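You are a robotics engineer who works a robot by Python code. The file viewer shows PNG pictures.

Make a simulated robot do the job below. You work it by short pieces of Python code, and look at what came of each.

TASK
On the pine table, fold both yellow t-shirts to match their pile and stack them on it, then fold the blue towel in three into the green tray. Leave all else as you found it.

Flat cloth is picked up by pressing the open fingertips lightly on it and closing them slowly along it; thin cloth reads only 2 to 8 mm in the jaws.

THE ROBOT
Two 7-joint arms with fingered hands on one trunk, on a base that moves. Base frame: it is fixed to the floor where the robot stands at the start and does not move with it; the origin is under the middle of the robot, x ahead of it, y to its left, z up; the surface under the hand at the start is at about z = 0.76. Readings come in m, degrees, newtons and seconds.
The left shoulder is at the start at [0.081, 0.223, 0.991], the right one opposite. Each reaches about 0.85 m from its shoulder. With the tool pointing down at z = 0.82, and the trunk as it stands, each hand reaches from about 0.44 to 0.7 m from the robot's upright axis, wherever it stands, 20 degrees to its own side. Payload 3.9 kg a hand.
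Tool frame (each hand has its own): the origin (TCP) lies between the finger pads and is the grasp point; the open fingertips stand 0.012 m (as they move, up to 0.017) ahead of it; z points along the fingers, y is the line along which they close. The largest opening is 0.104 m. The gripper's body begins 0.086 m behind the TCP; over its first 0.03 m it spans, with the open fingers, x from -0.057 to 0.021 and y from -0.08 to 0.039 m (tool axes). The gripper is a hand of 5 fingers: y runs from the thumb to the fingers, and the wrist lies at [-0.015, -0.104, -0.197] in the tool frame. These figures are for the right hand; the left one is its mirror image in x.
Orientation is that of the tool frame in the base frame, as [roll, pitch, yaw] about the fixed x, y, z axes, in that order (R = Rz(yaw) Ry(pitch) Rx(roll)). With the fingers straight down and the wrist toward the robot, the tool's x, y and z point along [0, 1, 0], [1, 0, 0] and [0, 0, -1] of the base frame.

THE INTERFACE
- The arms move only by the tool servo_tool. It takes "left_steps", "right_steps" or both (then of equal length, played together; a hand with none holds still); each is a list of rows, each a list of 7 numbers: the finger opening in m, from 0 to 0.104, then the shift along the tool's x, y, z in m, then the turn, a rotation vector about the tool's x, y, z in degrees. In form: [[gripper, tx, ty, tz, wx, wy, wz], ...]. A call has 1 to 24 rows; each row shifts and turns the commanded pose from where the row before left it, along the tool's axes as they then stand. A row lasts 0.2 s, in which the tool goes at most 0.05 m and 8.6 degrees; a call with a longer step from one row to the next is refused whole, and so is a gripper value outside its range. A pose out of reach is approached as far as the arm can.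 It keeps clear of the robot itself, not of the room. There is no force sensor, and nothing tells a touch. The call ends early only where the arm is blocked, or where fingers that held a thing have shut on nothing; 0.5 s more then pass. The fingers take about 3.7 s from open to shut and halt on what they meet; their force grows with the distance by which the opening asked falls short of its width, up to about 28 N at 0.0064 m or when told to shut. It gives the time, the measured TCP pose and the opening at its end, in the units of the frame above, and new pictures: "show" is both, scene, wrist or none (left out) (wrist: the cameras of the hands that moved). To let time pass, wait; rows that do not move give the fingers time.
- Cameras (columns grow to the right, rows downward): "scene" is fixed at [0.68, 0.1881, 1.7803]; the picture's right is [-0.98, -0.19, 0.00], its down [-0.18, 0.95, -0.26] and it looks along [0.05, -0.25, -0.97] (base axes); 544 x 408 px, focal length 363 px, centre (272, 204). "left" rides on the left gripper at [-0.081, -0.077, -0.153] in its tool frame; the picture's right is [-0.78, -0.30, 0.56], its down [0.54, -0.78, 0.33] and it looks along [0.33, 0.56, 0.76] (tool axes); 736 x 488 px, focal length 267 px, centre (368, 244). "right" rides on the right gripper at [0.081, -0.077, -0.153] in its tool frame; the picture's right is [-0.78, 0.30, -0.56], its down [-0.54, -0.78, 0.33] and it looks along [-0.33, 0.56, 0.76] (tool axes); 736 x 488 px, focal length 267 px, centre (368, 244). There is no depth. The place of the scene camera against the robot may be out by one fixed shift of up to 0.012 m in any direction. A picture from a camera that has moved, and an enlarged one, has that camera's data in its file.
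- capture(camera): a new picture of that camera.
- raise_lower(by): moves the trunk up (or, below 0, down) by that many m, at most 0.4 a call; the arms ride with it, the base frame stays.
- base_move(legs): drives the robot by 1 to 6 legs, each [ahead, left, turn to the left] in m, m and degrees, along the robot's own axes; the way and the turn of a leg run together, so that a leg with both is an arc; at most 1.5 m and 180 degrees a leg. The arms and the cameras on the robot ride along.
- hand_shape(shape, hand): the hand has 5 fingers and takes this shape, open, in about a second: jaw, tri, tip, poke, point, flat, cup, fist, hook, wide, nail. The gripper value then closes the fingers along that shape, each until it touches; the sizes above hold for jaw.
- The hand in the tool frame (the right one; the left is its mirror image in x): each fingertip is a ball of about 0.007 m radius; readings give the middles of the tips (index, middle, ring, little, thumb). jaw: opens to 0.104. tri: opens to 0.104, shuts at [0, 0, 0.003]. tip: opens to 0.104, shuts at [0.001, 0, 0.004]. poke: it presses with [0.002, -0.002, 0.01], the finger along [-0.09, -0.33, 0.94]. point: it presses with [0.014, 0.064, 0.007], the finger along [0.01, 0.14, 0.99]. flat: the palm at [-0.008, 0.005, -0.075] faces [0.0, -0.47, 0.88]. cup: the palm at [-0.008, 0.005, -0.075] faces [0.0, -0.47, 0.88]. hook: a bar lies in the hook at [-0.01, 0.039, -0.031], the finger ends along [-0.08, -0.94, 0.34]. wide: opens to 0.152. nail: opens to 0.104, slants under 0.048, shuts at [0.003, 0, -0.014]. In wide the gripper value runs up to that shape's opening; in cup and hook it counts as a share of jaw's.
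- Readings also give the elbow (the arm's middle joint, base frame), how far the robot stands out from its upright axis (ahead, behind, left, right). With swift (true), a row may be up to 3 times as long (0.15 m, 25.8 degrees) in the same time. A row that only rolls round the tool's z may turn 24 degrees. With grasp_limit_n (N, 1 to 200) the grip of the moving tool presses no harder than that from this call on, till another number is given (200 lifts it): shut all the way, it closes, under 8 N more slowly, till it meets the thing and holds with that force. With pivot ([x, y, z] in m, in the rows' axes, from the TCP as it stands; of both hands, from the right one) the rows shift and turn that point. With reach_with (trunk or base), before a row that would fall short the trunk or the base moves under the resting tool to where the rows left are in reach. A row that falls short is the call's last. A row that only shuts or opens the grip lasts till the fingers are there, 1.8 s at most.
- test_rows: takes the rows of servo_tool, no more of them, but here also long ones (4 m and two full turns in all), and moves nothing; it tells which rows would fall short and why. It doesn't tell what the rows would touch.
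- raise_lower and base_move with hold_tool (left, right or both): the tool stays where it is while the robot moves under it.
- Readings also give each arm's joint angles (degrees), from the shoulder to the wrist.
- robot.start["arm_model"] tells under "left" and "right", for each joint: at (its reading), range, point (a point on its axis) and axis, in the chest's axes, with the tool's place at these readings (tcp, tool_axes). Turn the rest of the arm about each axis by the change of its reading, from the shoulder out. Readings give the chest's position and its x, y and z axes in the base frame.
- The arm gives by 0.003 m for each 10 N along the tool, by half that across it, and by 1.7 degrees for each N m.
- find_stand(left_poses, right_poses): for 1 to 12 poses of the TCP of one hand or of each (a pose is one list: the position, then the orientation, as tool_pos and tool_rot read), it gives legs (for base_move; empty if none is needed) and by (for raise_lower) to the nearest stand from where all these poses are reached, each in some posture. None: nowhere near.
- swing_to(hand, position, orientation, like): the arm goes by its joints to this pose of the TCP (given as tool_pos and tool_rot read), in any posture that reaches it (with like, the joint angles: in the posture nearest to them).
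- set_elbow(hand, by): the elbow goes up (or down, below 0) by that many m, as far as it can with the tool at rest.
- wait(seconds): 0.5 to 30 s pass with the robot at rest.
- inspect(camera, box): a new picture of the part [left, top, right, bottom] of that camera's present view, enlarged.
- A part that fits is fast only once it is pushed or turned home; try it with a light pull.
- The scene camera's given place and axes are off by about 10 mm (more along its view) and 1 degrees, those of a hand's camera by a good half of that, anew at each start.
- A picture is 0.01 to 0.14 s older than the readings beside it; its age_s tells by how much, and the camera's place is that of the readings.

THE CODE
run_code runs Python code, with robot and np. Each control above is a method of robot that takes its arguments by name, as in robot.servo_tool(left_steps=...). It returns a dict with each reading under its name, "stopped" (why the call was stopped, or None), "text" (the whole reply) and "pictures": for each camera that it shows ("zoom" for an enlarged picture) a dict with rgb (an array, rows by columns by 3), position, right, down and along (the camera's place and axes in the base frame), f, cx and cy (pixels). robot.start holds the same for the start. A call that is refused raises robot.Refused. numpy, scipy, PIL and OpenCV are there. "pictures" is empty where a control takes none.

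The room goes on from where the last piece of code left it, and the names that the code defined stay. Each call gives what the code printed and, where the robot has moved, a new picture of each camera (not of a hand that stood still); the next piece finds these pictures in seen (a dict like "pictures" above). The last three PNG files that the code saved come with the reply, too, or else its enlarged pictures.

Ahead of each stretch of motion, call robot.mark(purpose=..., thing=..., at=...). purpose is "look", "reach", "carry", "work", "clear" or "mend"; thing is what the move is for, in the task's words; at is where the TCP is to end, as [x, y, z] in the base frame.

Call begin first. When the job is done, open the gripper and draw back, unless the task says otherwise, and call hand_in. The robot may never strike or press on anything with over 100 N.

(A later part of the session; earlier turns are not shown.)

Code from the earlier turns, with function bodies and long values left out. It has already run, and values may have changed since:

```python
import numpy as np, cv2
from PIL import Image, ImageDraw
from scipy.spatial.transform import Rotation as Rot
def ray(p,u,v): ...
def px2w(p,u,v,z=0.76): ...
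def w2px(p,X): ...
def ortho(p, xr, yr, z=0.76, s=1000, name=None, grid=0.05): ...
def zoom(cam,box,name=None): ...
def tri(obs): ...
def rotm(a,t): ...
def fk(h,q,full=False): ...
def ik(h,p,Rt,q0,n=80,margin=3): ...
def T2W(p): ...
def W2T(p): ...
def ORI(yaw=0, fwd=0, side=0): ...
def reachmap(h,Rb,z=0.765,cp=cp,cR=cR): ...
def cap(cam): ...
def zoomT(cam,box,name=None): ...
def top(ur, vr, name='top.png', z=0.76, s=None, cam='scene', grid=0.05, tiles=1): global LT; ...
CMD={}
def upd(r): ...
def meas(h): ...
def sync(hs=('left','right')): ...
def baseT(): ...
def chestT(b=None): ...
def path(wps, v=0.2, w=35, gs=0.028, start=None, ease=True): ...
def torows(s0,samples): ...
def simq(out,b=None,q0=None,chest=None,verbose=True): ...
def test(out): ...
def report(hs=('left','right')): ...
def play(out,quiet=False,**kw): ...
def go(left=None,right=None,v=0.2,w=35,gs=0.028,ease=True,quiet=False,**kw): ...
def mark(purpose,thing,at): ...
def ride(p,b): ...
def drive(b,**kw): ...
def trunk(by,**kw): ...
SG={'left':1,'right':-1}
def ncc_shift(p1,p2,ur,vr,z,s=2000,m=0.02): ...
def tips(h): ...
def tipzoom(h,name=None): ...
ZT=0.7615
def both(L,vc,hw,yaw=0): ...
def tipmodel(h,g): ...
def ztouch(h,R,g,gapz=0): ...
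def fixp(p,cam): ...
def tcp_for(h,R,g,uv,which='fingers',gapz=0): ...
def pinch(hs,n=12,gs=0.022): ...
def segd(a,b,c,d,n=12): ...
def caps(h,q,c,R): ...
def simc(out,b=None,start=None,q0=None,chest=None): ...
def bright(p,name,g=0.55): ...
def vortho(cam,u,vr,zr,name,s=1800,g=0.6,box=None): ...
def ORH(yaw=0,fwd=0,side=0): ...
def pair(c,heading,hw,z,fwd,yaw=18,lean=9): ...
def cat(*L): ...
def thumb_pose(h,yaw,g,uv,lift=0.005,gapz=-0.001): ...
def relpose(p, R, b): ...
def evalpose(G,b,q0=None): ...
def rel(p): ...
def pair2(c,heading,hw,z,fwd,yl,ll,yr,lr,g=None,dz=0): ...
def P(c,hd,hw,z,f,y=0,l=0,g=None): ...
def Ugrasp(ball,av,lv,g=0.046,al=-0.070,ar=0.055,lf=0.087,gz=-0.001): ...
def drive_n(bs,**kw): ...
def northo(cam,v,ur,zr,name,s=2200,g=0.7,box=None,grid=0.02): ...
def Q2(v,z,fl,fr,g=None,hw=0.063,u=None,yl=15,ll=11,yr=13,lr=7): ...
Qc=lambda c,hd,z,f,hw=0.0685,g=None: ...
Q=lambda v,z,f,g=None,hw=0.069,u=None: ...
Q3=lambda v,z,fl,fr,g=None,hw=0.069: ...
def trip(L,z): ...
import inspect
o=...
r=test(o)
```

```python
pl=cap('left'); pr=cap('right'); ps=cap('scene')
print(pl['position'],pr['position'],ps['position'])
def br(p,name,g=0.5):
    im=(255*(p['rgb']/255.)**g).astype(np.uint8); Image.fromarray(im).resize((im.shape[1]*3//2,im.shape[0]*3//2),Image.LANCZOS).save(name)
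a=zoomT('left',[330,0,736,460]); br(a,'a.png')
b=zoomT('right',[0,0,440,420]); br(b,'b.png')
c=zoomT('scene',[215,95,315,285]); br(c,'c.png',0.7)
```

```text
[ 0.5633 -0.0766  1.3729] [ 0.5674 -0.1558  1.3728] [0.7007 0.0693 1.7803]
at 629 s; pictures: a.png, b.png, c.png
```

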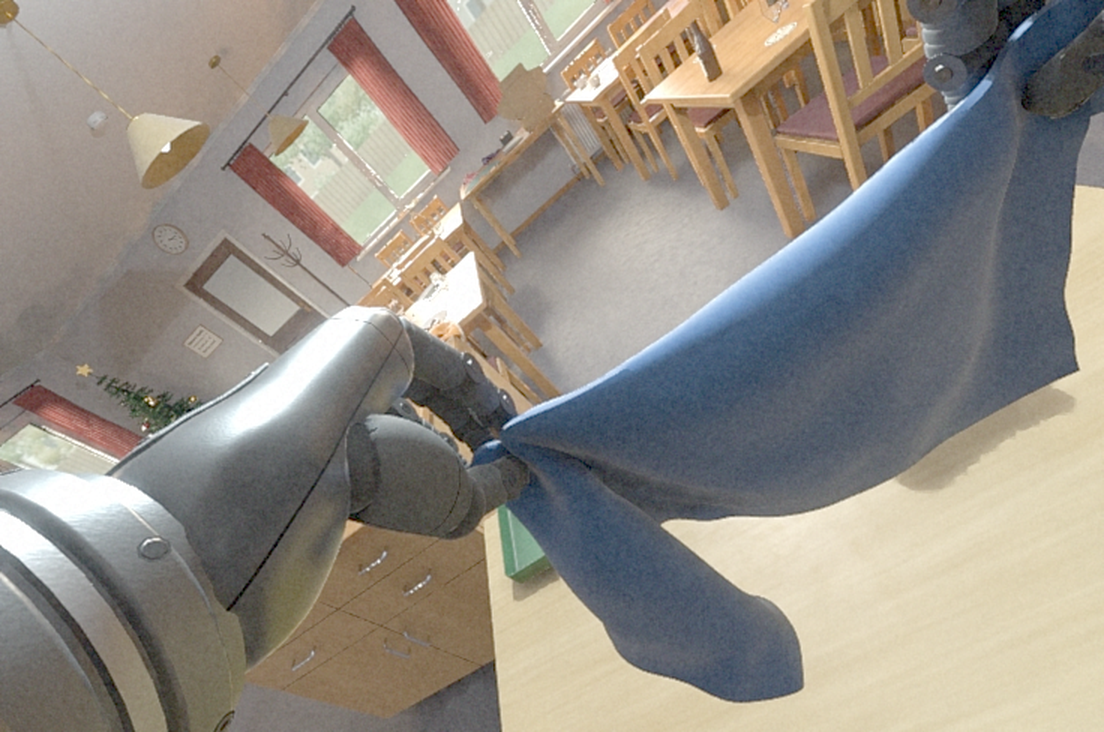

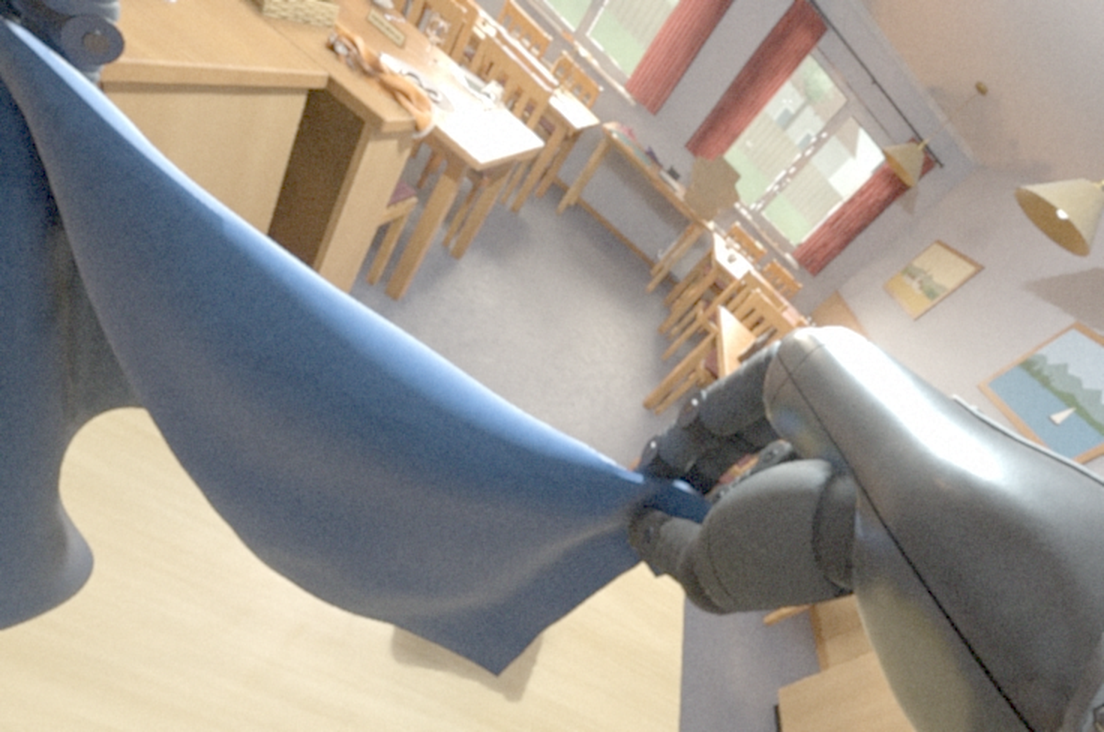

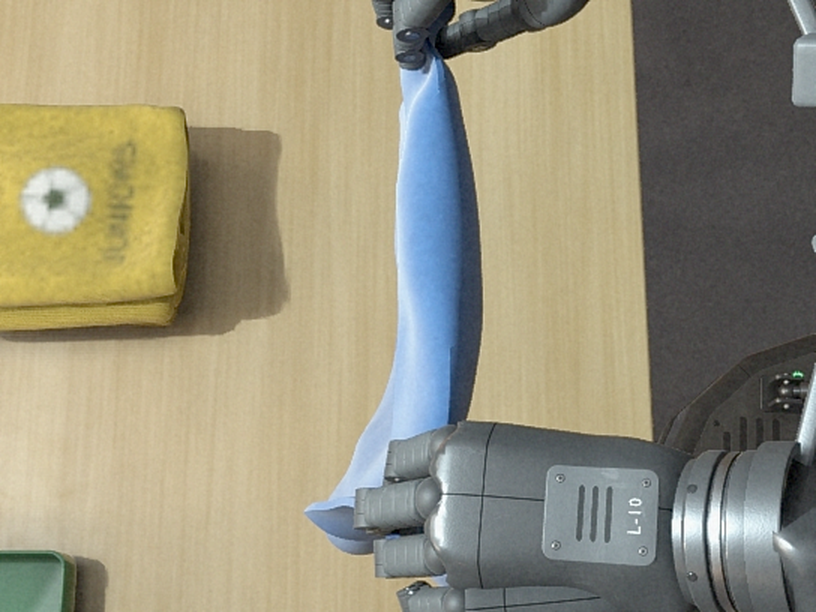

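```python
X,e=tri([(a,1078/1.5,371/1.5),(b,499/1.5,675/1.5)]); print(X,e,np.linalg.norm(X-meas('right')[0]))
# tail tip ray in the left camera
for px in [(802,690),(740,702),(620,650),(775,600),(663,524),(900,478)]:
    d=ray(a,px[0]/1.5,px[1]/1.5)
    print(px,[ (a['position']+d*(z-a['position'][2])/d[2]).round(3).tolist() for z in (1.1,1.0,0.9,0.8)])
d=ray(c,305/1.5,511/1.5); print([ (c['position']+d*(z-c['position'][2])/d[2]).round(3).tolist() for z in (1.2,1.1,1.0,0.9,0.8)])
```

```text
[ 0.7308 -0.2757  1.0394] [0.004551500905643083, 0.0045515009056431065] 0.227490923069412
(802, 690) [[0.635, -0.043, 1.1], [0.661, -0.031, 1.0], [0.687, -0.019, 0.9], [0.713, -0.007, 0.8]]
(740, 702) [[0.64, -0.014, 1.1], [0.668, 0.009, 1.0], [0.696, 0.032, 0.9], [0.724, 0.055, 0.8]]
(620, 650) [[0.687, 0.041, 1.1], [0.732, 0.083, 1.0], [0.777, 0.126, 0.9], [0.823, 0.169, 0.8]]
(775, 600) [[0.674, -0.056, 1.1], [0.714, -0.049, 1.0], [0.755, -0.041, 0.9], [0.795, -0.034, 0.8]]
(663, 524) [[0.747, -0.021, 1.1], [0.815, -0.0, 1.0], [0.882, 0.02, 0.9], [0.949, 0.041, 0.8]]
(900, 478) [[0.699, -0.147, 1.1], [0.749, -0.173, 1.0], [0.799, -0.199, 0.9], [0.849, -0.225, 0.8]]
[[0.763, -0.002, 1.2], [0.774, -0.015, 1.1], [0.784, -0.027, 1.0], [0.795, -0.039, 0.9], [0.806, -0.052, 0.8]]
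at 629 s; pictures: none, as the robot has not moved
```

```python
a2=zoomT('right',[320,220,470,370]); br(a2,'a.png')
b2=zoomT('left',[620,0,736,120]); br(b2,'b.png')
c2=zoomT('scene',[240,85,310,140]); br(c2,'c.png',0.7)
```

```text
at 629 s; pictures: a.png, b.png, c.png
```

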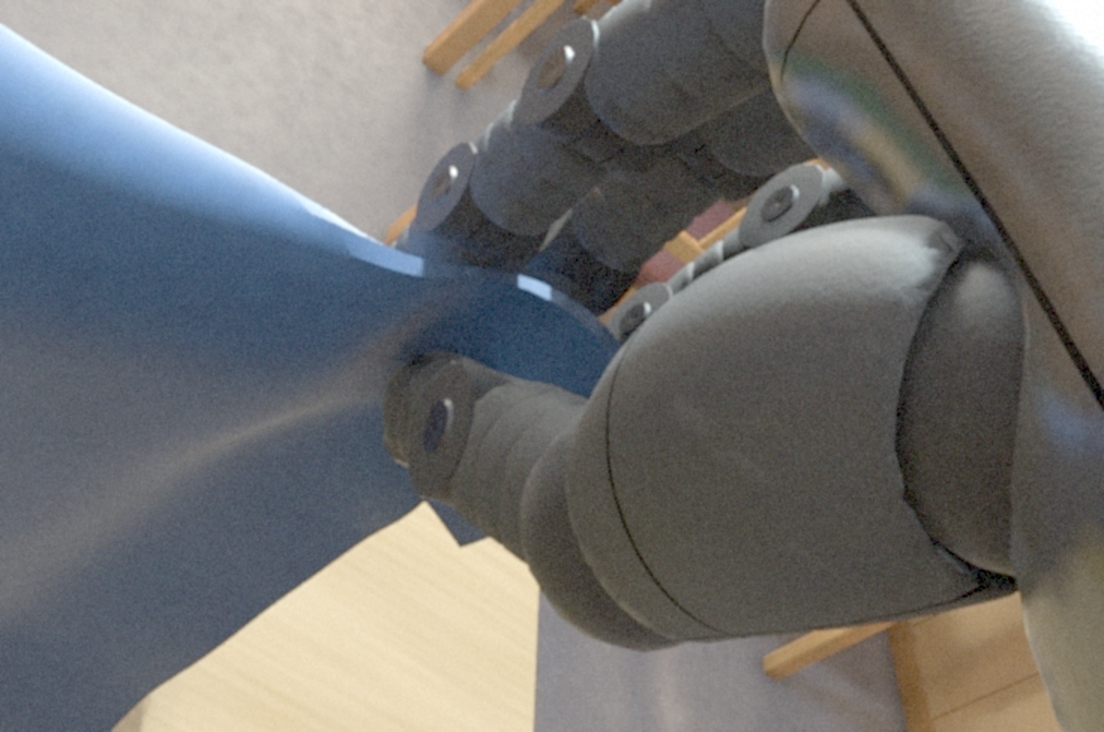

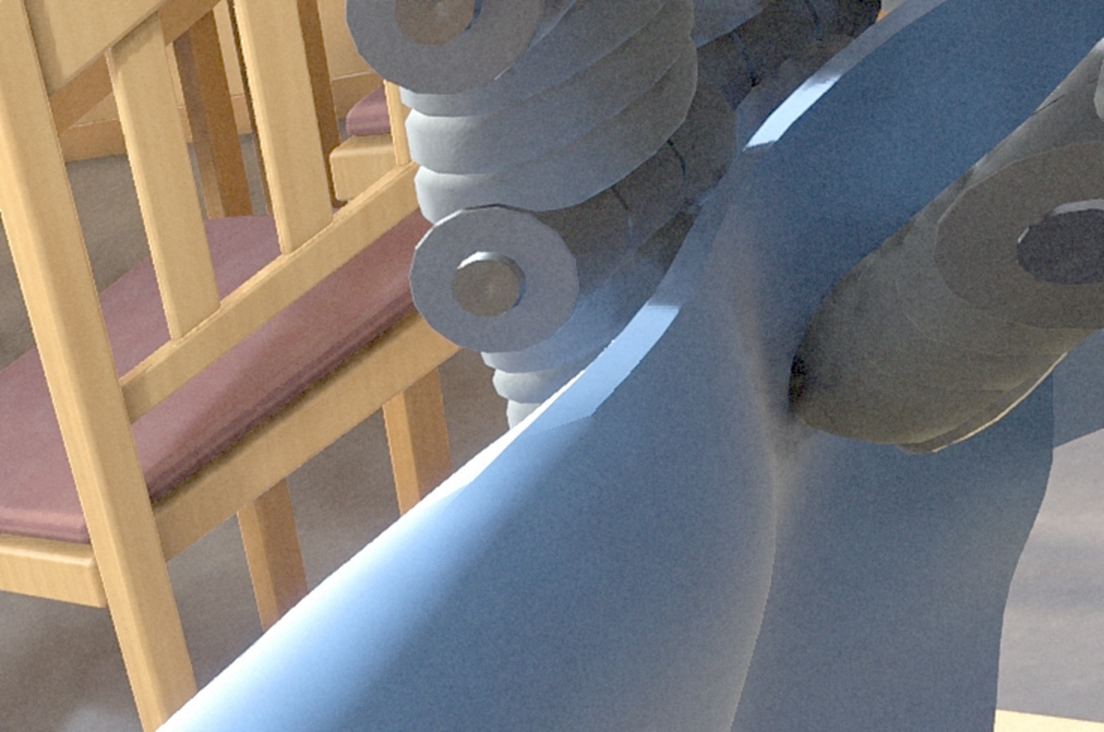

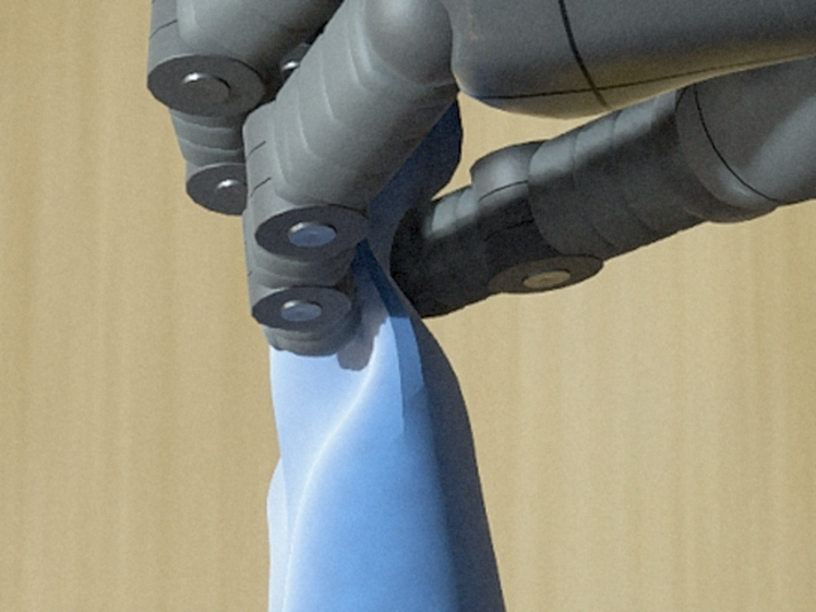

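```python
B=(0.12,0.05,0.)
b0=baseT()
def ride(h,B):
    b0=baseT(); Rz=Rot.from_euler('z',B[2]-b0[2],degrees=True).as_matrix(); p,R,g=CMD[h]
    return (Rz@(p-np.array([b0[0],b0[1],0]))+np.array([B[0],B[1],0]),Rz@R,g)
st={h:ride(h,B) for h in SG}; print({h:st[h][0].round(3) for h in st})
WL={'right':[((0.635,0.0,1.14),ORH(-8,14,0),None),((0.575,0.015,1.01),ORH(-20,6,0),None),((0.60,-0.05,0.93),ORH(-30,4,0),None),((0.64,-0.135,0.85),ORH(-42,3,0),None),((0.665,-0.19,0.825),ORH(-50,3,0),None),((0.657,-0.172,0.80),ORH(-50,0,0),None)],
    'left':[((0.745,0.19,1.17),ORH(-25,20,0),None),((0.77,0.115,1.05),ORH(-45,18,0),None),((0.795,0.045,0.97),ORH(-50,16,0),None),((0.833,-0.04,0.90),ORH(-52,15,0),None),((0.853,-0.09,0.875),ORH(-52,15,0),None),((0.843,-0.062,0.83),ORH(-52,12,0),None)]}
o=path(WL,v=0.17,start=st); q=simc(o,b=B,start=st)
print([round(float(np.linalg.norm(a[0]-b[0])),3) for a,b in zip(o['left'],o['right'])])
```

```text
{'left': array([0.69 , 0.181, 1.26 ]), 'right': array([ 0.706, -0.043,  1.26 ])}
n 20 clear (np.float64(0.012), 'cam', 'cam', 18) low (np.float64(0.898), 'right', 'wrist', 19)
   left bad [] min [100.  -8. -74.  32.  74. -92. -18.] max [145.  36. -66.  80.  89. -49.  42.]
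   right bad [] min [ 121.   19. -109.   73. -114.   88. -134.] max [149.  42. -79. 119. -93. 106. -59.]
[0.221, 0.215, 0.214, 0.216, 0.223, 0.226, 0.225, 0.224, 0.223, 0.221, 0.221, 0.221, 0.221, 0.221, 0.221, 0.221, 0.22, 0.219, 0.218, 0.218]
at 629 s; pictures: none, as the robot has not moved
```

```python
WL={'right':[((0.635,0.0,1.14),ORH(-8,14,0),None),((0.578,0.012,1.01),ORH(-18,6,0),None),((0.60,-0.05,0.93),ORH(-26,4,0),None),((0.64,-0.135,0.85),ORH(-35,3,0),None),((0.665,-0.19,0.825),ORH(-40,3,0),None),((0.657,-0.172,0.80),ORH(-40,0,0),None)],
    'left':[((0.745,0.19,1.17),ORH(-25,20,0),None),((0.772,0.113,1.05),ORH(-45,18,0),None),((0.795,0.045,0.97),ORH(-50,16,0),None),((0.833,-0.04,0.90),ORH(-52,15,0),None),((0.853,-0.09,0.875),ORH(-52,15,0),None),((0.843,-0.062,0.83),ORH(-52,12,0),None)]}
o=path(WL,v=0.17,start=st); q=simc(o,b=B,start=st)
mark('work','blue towel',(0.657,-0.172,0.80))
drive(B)
o=path(WL,v=0.17); r=test(o)
if 'every row' in r['text']:
    play(o); top((0.45,1.05),(-0.40,0.33),'top.png')
```

```text
n 20 clear (np.float64(0.028), 'cam', 'cam', 19) low (np.float64(0.898), 'right', 'wrist', 19)
   left bad [] min [100.  -8. -74.  32.  74. -92. -18.] max [145.  35. -66.  79.  89. -49.  42.]
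   right bad [] min [ 121.   20. -108.   73. -118.   88. -134.] max [149.  46. -79. 121. -94. 105. -67.]
base [0.1206 0.0501 0.2   ] None
every row is in reach
left fingertips at the last pose, as now bent (base frame): [[0.847, 0.081, 0.828], [0.857, 0.094, 0.828], [0.863, 0.111, 0.83], [0.873, 0.123, 0.843], [0.838, 0.098, 0.828]]
right fingertips at the last pose, as now bent (base frame): [[0.69, -0.048, 0.796], [0.681, -0.063, 0.795], [0.668, -0.072, 0.799], [0.662, -0.086, 0.812], [0.672, -0.048, 0.799]]
  right at [ 0.6582 -0.1722  0.7998] err [ 0.0012 -0.0002 -0.0002] rot err 0.3 gap 0.0026 q [ 124   43 -112  116 -115   90  -66]
  left at [ 0.8434 -0.0627  0.8295] err [ 0.0004 -0.0007 -0.0005] rot err 0.2 gap 0.0062 q [103   0 -82  44  92 -46 -12]
  t 636.1 base [0.1206 0.05   0.2   ] chest z 0.9988 stopped None
top.png u=1.050-row/1507, v=0.330-col/1507
at 636 s; pictures: scene, right, left, top.png
```

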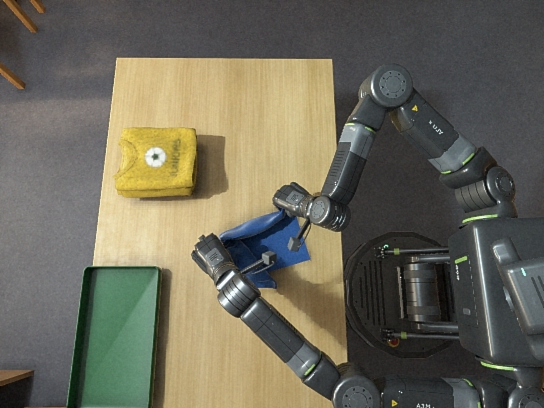

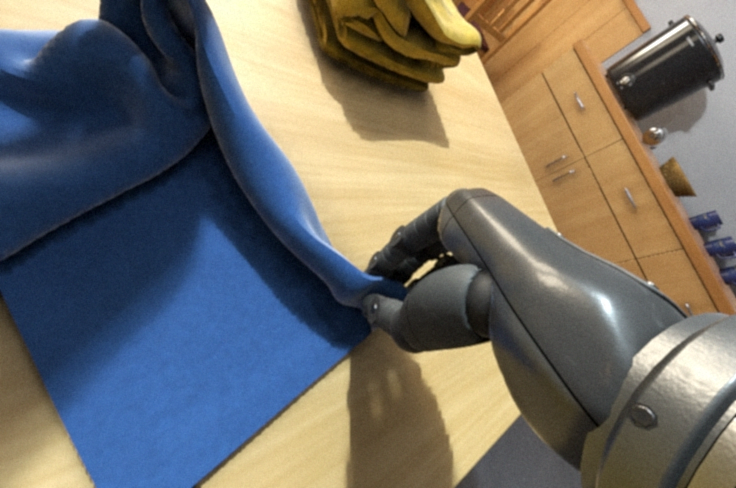

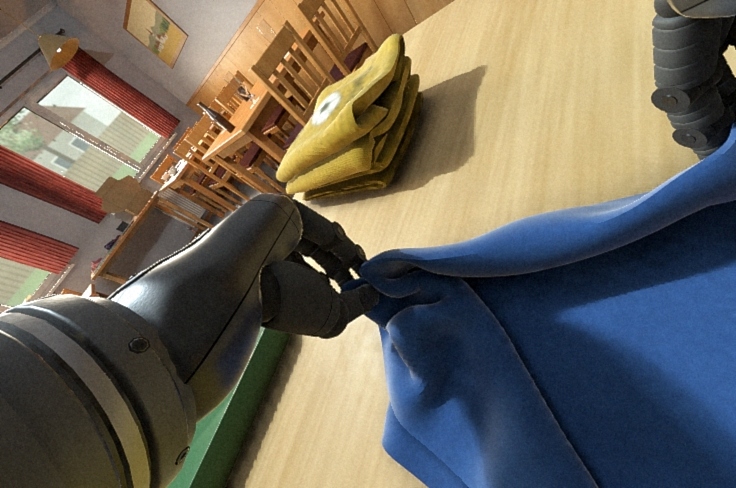

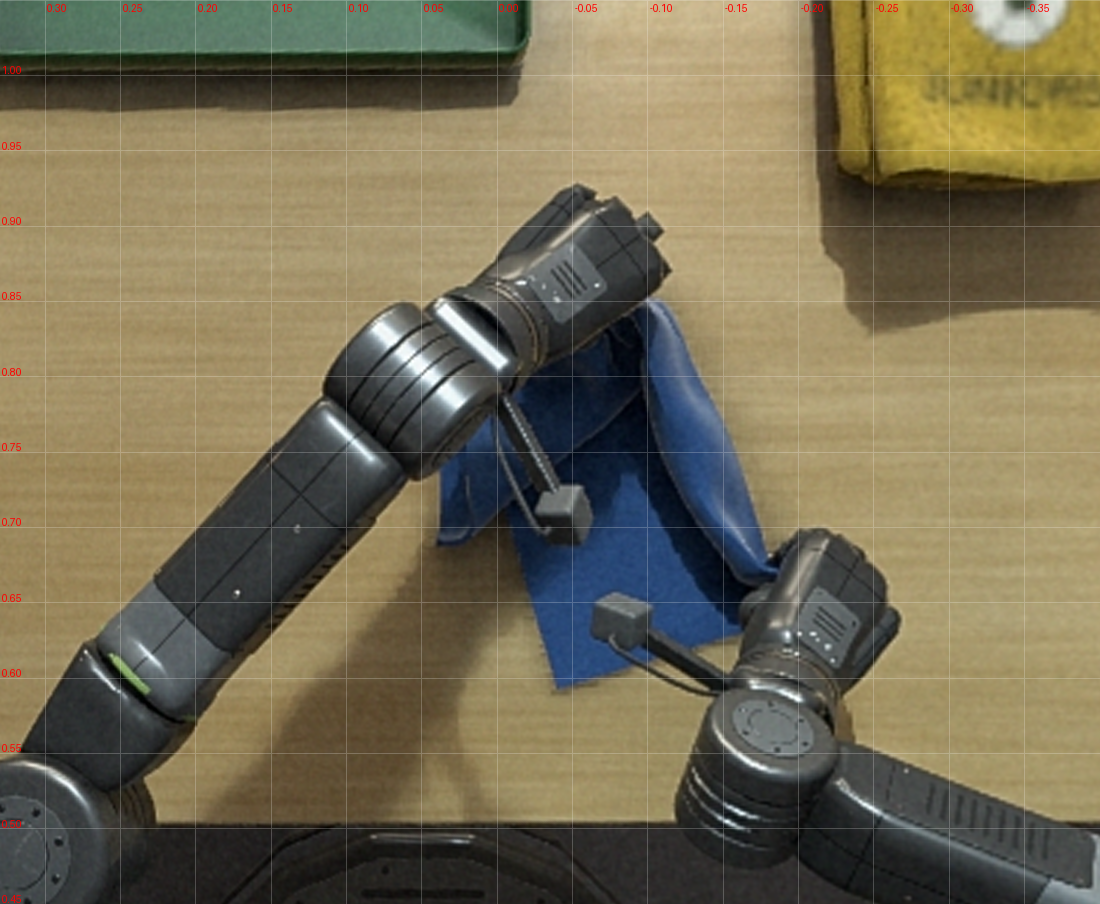

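```python
mark('clear','blue towel',(0.66,-0.25,0.89))
o=path({'right':[((0.661,-0.182,0.799),None,0.026),((0.672,-0.215,0.797),None,0.036),((0.672,-0.245,0.83),ORH(-25,0,0),0.044),((0.65,-0.27,0.89),ORH(5,3,0),0.046)],
        'left':[((0.848,-0.07,0.826),None,0.028),((0.845,-0.065,0.86),None,0.04),((0.78,0.0,0.91),ORH(-28,8,0),0.046),((0.64,0.06,0.90),ORH(5,3,0),0.046)]},v=0.16)
simc(o); r=test(o)
if 'every row' in r['text']:
    play(o); top((0.45,1.05),(-0.40,0.33),'top.png')
```

```text
n 17 clear (np.float64(0.028), 'cam', 'cam', 0) low (np.float64(0.895), 'right', 'wrist', 7)
   left bad [] min [102.  -3. -97.  38.  69. -87. -16.] max [129.  21. -81. 110.  94. -46.  95.]
   right bad [] min [ 124.   43. -114.  114. -118.   65. -138.] max [ 137.   73. -110.  117. -102.   90.  -66.]
every row is in reach
left fingertips at the last pose, as now bent (base frame): [[0.633, 0.175, 0.896], [0.625, 0.19, 0.897], [0.617, 0.204, 0.899], [0.614, 0.22, 0.912], [0.614, 0.172, 0.897]]
right fingertips at the last pose, as now bent (base frame): [[0.697, -0.138, 0.886], [0.704, -0.154, 0.886], [0.7, -0.17, 0.89], [0.705, -0.184, 0.903], [0.685, -0.151, 0.888]]
  right at [ 0.6505 -0.2708  0.8892] err [ 0.0005 -0.0008 -0.0008] rot err 0.3 gap 0.0451 q [ 135   73 -107  117 -103   66 -138]
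  left at [0.64   0.0585 0.9003] err [-0.     -0.0015  0.0003] rot err 0.3 gap 0.0451 q [128  20 -96 110  71 -88  95]
  t 640.7 base [0.1206 0.05   0.2   ] chest z 0.9993 stopped None
top.png u=1.050-row/1507, v=0.330-col/1507
at 641 s; pictures: scene, right, left, top.png
```

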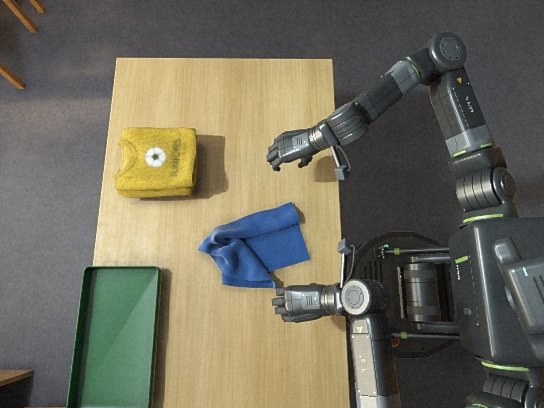

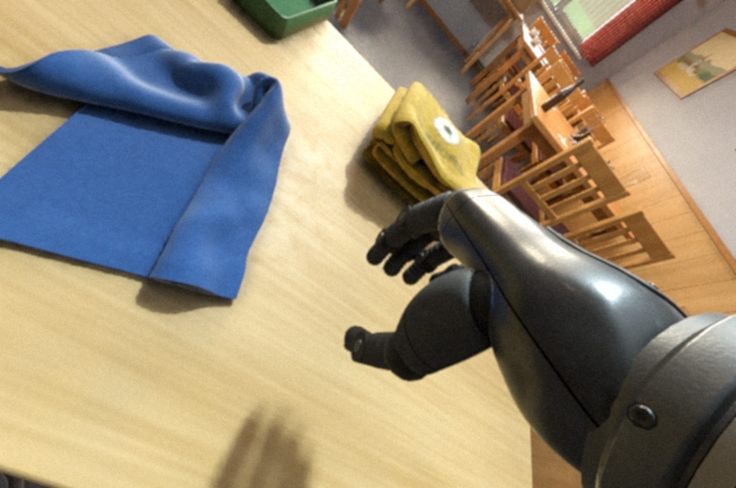

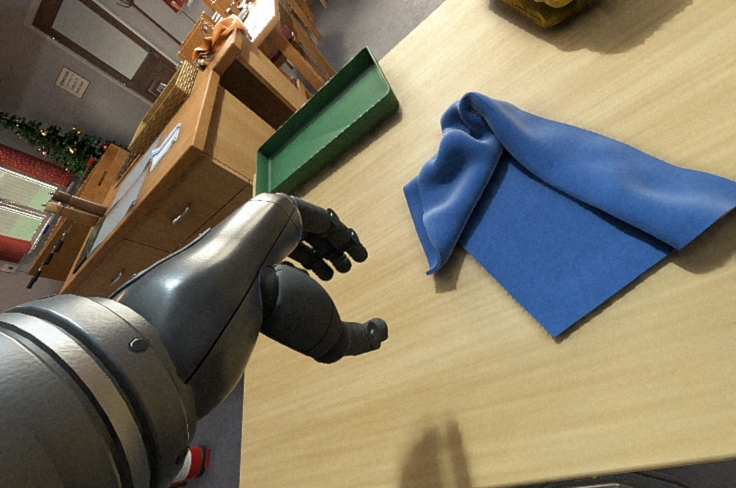

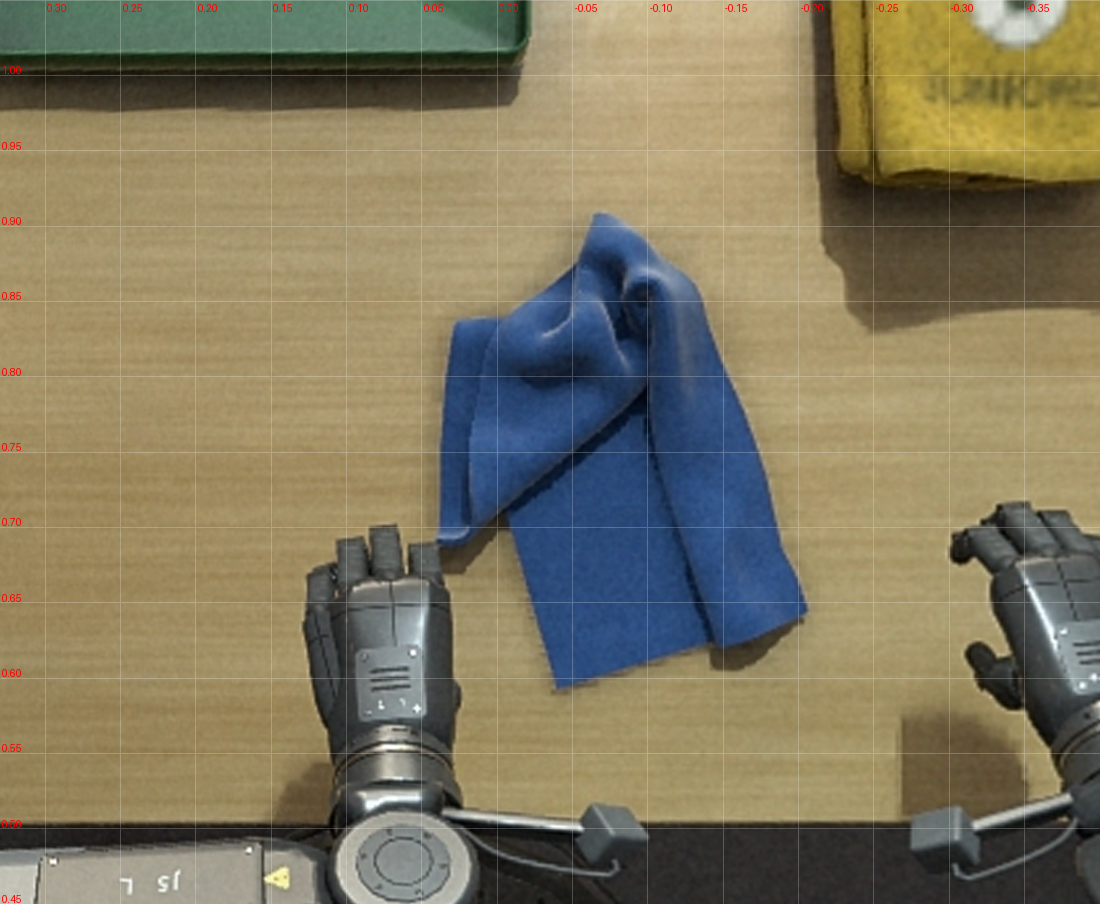

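```python
a=zoomT('right',[110,210,290,330]); br(a,'a.png',0.6)
b=zoomT('left',[600,160,736,290]); br(b,'b.png',0.6)
top((0.56,0.76),(-0.26,0.02),'top.png',grid=0.02);
```

```text
top.png u=0.760-row/3929, v=0.020-col/3929
at 641 s; pictures: a.png, b.png, top.png
```

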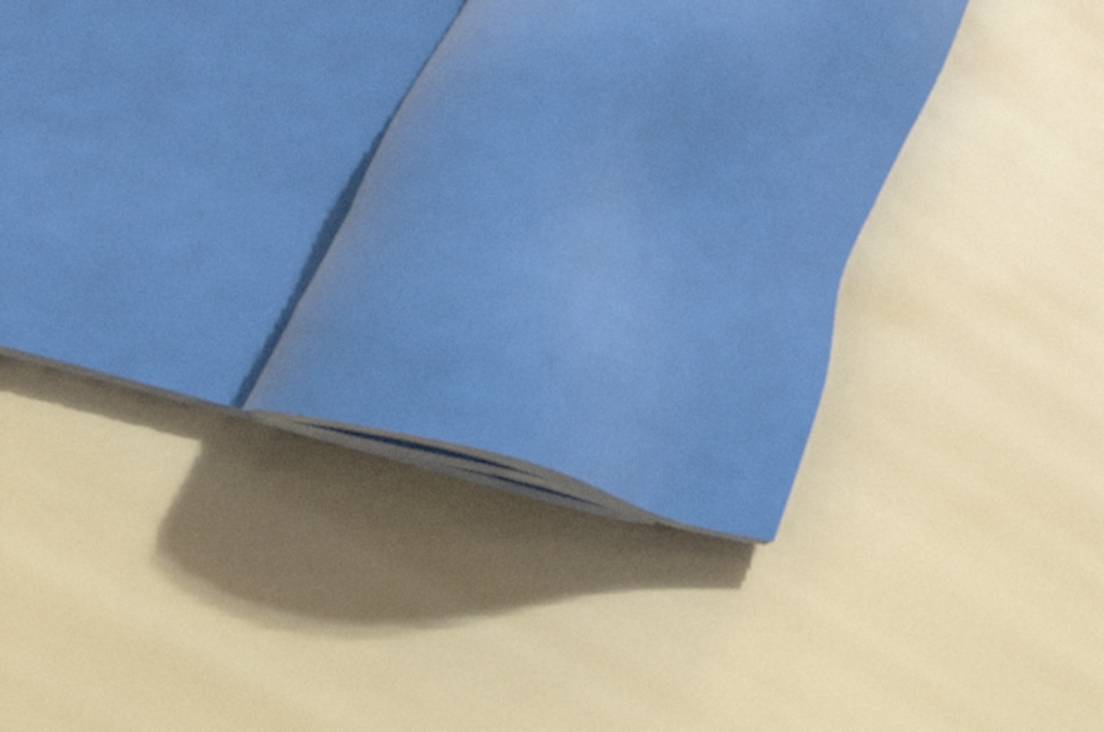

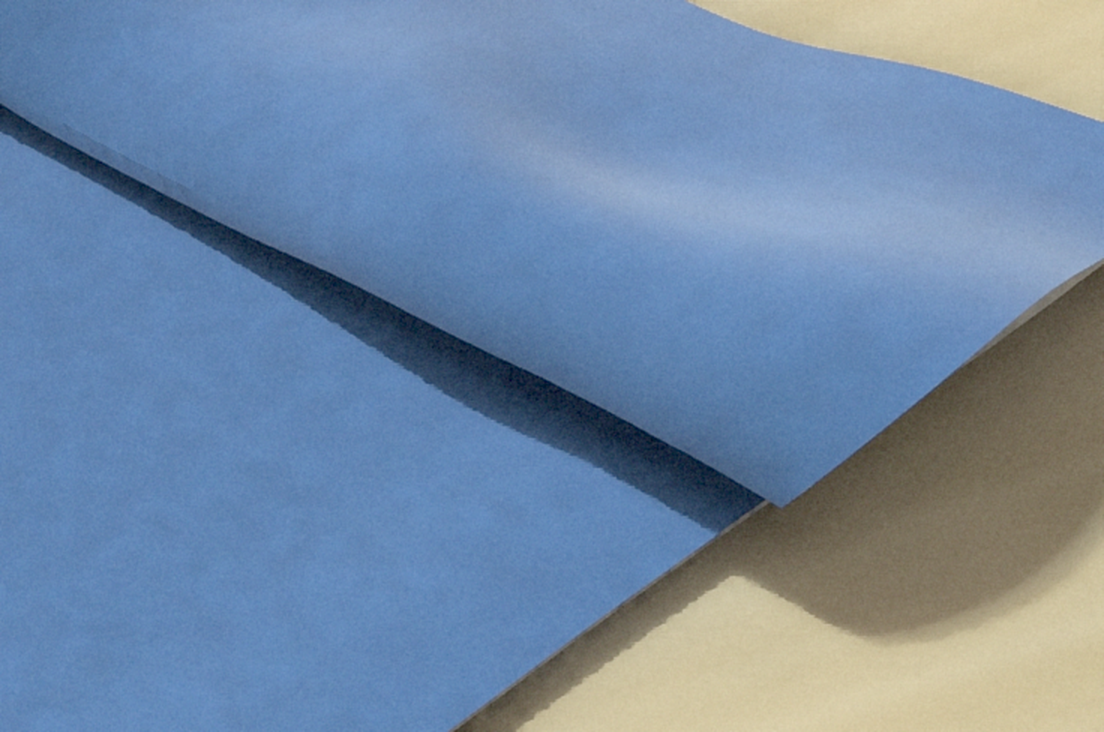

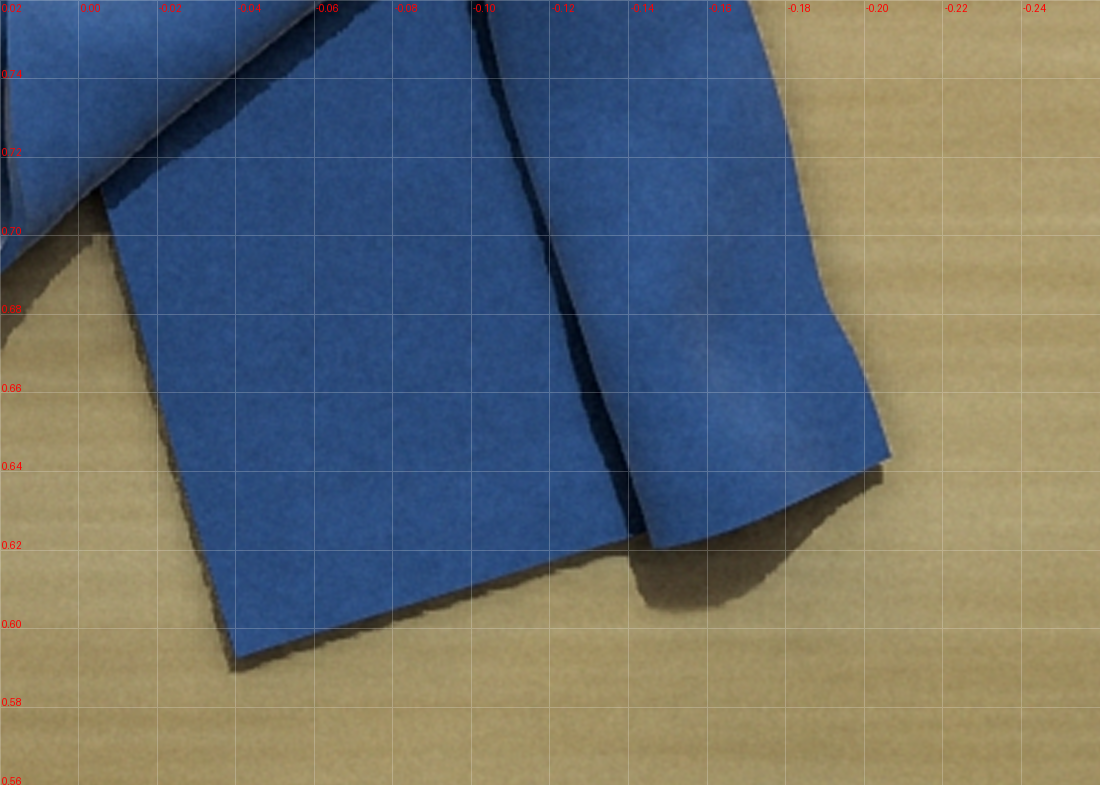

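```python
def onz(p,u,v,z):
    d=ray(p,u,v); return p['position']+d*(z-p['position'][2])/d[2]
for px in [(774,540),(810,430),(840,285),(965,5),(655,522),(245,410),(0,348)]:
    print(px,onz(a,px[0]/1.5,px[1]/1.5,ZT+0.005).round(4))
top((0.56,0.76),(-0.26,0.02),'tl.png',grid=0.02,cam='left',z=ZT+0.004)
top((0.56,0.76),(-0.26,0.02),'tr.png',grid=0.02,cam='right',z=ZT+0.004);
```

```text
(774, 540) [ 0.6381 -0.2053  0.7665]
(810, 430) [ 0.6552 -0.1995  0.7665]
(840, 285) [ 0.6781 -0.1891  0.7665]
(965, 5) [ 0.737  -0.1746  0.7665]
(655, 522) [ 0.6316 -0.1902  0.7665]
(245, 410) [ 0.6174 -0.1407  0.7665]
(0, 348) [ 0.6096 -0.1157  0.7665]
tl.png u=0.760-row/3929, v=0.020-col/3929
tr.png u=0.760-row/3929, v=0.020-col/3929
at 641 s; pictures: tl.png, tr.png
```

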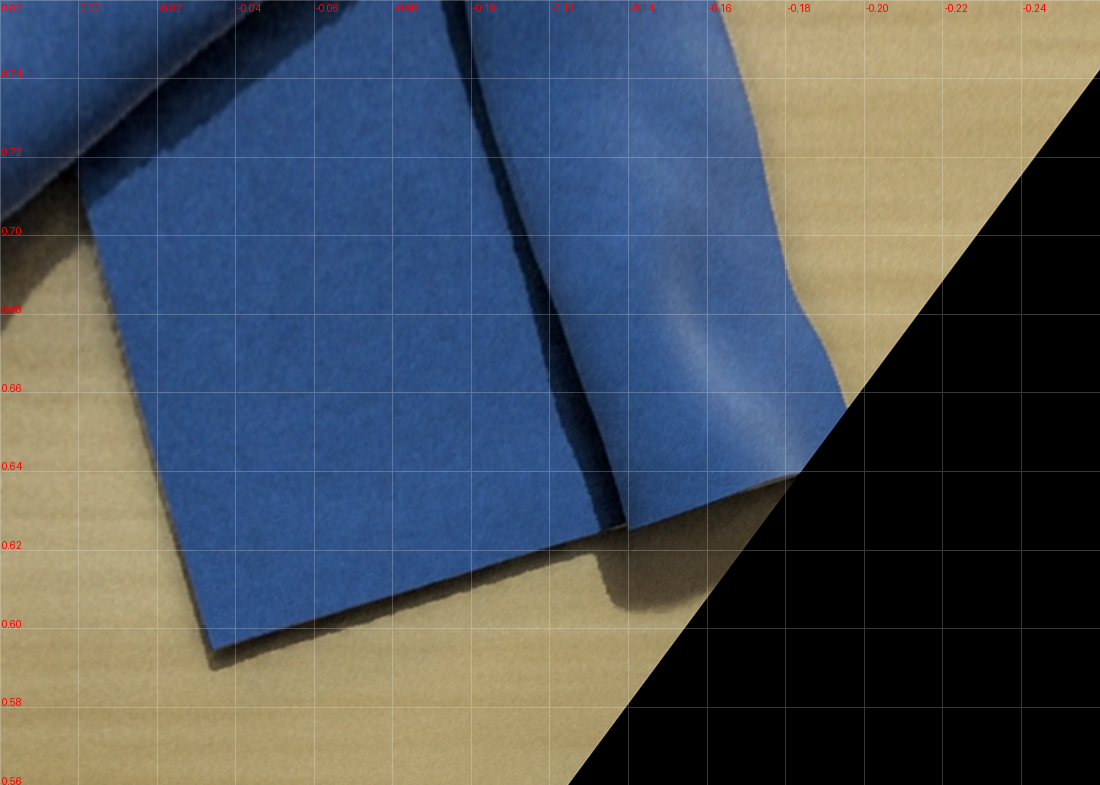

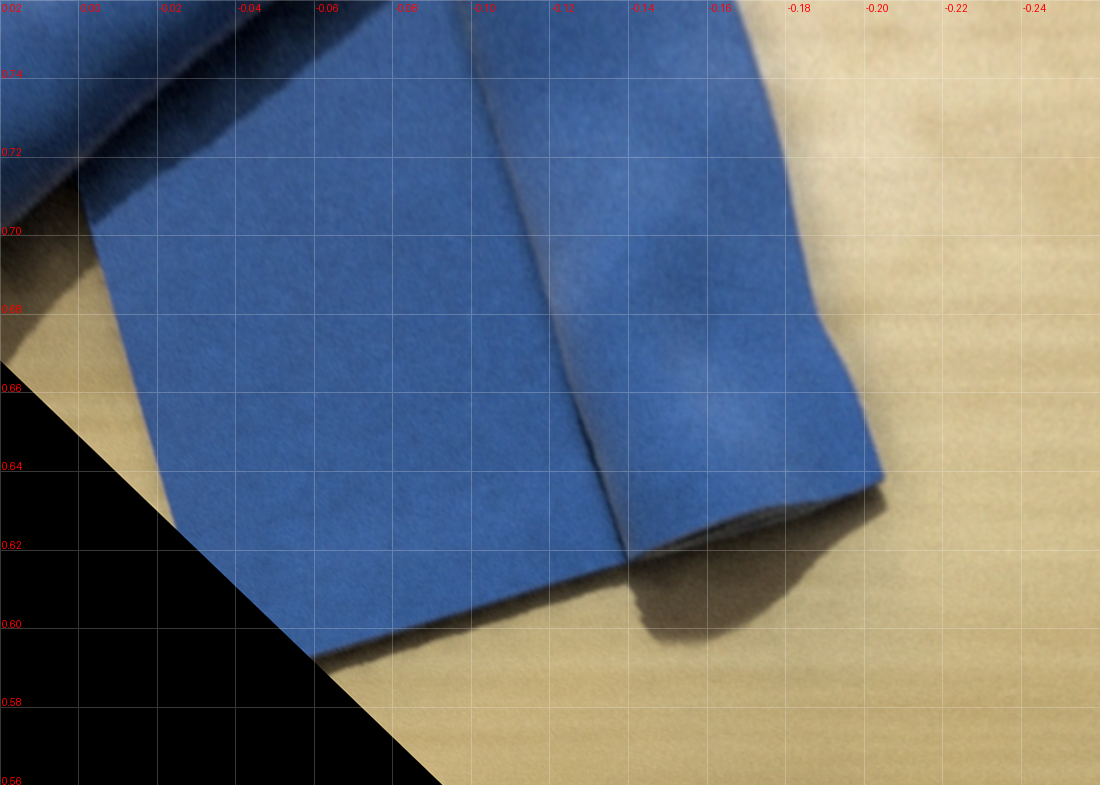

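```python
g=0.044
Rl=ORH(14,1.5,0); Rr=ORH(15,1.5,3)
pl_=tcp_for('left',Rl,g,(0.6135,-0.053),'thumb',-0.002); pr_=tcp_for('right',Rr,g,(0.651,-0.1925),'thumb',-0.001)
print(pl_,pr_)
mark('reach','blue towel',pl_)
o=path({'left':[(pl_+[0,0.02,0.06],Rl,g),(pl_+[0,0,0.015],Rl,g),(pl_,Rl,g)],'right':[((0.665,-0.275,0.86),ORH(12,2,0),g),((0.67,-0.275,0.845),Rr,g),((0.67,-0.275,0.84),Rr,g)]},v=[0.18,0.14,0.06])
simc(o); r=test(o)
if 'every row' in r['text']:
    play(o,quiet=True); pinch(['left'],16)
    Rl2=ORH(8,3,-30)
    o=path({'left':[(pl_+[0,0.002,0.018],ORH(11,2,-15),None),(pl_+[-0.001,0.004,0.024],Rl2,None),(pl_+[-0.001,0.004,0.024],Rl2,None)],'right':[(pr_+[-0.005,-0.055,0.05],Rr,g),(pr_+[0,-0.004,0.025],Rr,g),(pr_,Rr,g)]},v=[0.14,0.12,0.06])
    simc(o); r=test(o)
```

```text
[ 0.6425 -0.0458  0.7703] [ 0.6799 -0.1849  0.7716]
n 8 clear (np.float64(0.051), 'cam', 'cam', 3) low (np.float64(0.867), 'left', 'wrist', 7)
   left bad [] min [ 115.   -3. -105.   92.   63.  -90.   97.] max [127.  17. -97. 108.  71. -87. 112.]
   right bad [] min [ 128.   72. -109.  108. -103.   54. -155.] max [ 134.   73. -107.  116.  -95.   64. -140.]
every row is in reach
left fingertips at the last pose, as now bent (base frame): [[0.67, 0.081, 0.767], [0.663, 0.096, 0.767], [0.656, 0.111, 0.771], [0.652, 0.126, 0.783], [0.612, 0.06, 0.766]]
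right fingertips at the last pose, as now bent (base frame): [[0.735, -0.127, 0.837], [0.742, -0.143, 0.836], [0.749, -0.157, 0.839], [0.758, -0.172, 0.85], [0.683, -0.159, 0.836]]
  left at [ 0.6442 -0.0473  0.7733] err [ 0.0017 -0.0016  0.003 ] rot err 0.5 gap 0.015 q [ 111   -2 -100   93   58  -93  110]
  t 646.3 base [0.1206 0.05   0.2   ] chest z 0.9976 stopped None
[[-0.0056, 0.013, 0.0031], [0.0111, 0.0155, 0.0028], [-0.002, -0.0036, -0.0011]]
n 8 clear (np.float64(0.047), 'cam', 'cam', 3) low (np.float64(0.861), 'left', 'wrist', 7)
   left bad [] min [104.   1. -99.  95.  39. -91. 111.] max [110.  19. -96. 113.  57. -72. 123.]
   right bad [] min [ 121.   60. -115.  109. -113.   46. -154.] max [ 129.   72. -112.  112.  -96.   53. -131.]
every row is in reach
left fingertips at the last pose, as now bent (base frame): [[0.653, 0.075, 0.795], [0.651, 0.09, 0.786], [0.642, 0.103, 0.781], [0.637, 0.122, 0.783], [0.635, 0.075, 0.795]]
right fingertips at the last pose, as now bent (base frame): [[0.727, -0.037, 0.768], [0.734, -0.053, 0.767], [0.742, -0.067, 0.771], [0.75, -0.081, 0.782], [0.676, -0.068, 0.767]]
at 646 s; pictures: scene, right, left
```

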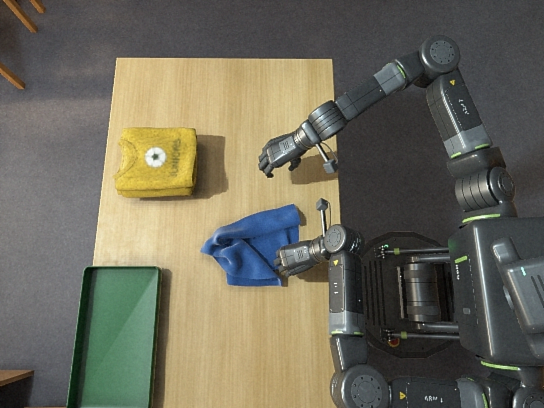

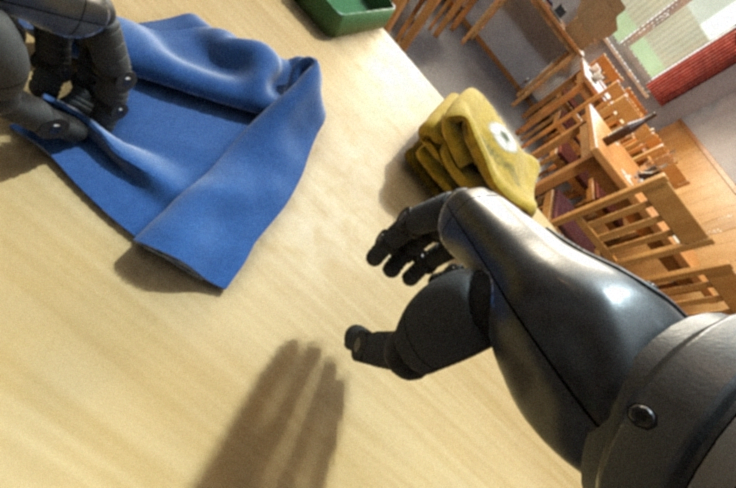

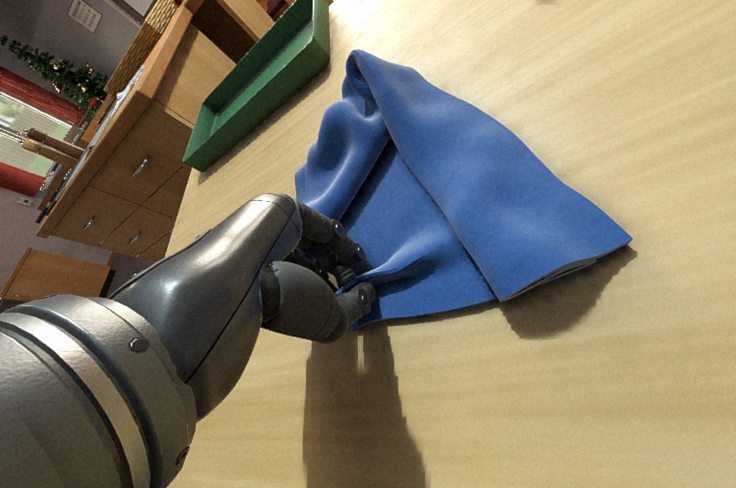

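```python
top((0.56,0.76),(-0.26,0.02),'tl.png',grid=0.02,cam='left',z=ZT+0.004)
top((0.56,0.76),(-0.26,0.02),'tr.png',grid=0.02,cam='right',z=ZT+0.004);
```

```text
tl.png u=0.760-row/3929, v=0.020-col/3929
tr.png u=0.760-row/3929, v=0.020-col/3929
at 646 s; pictures: tl.png, tr.png
```

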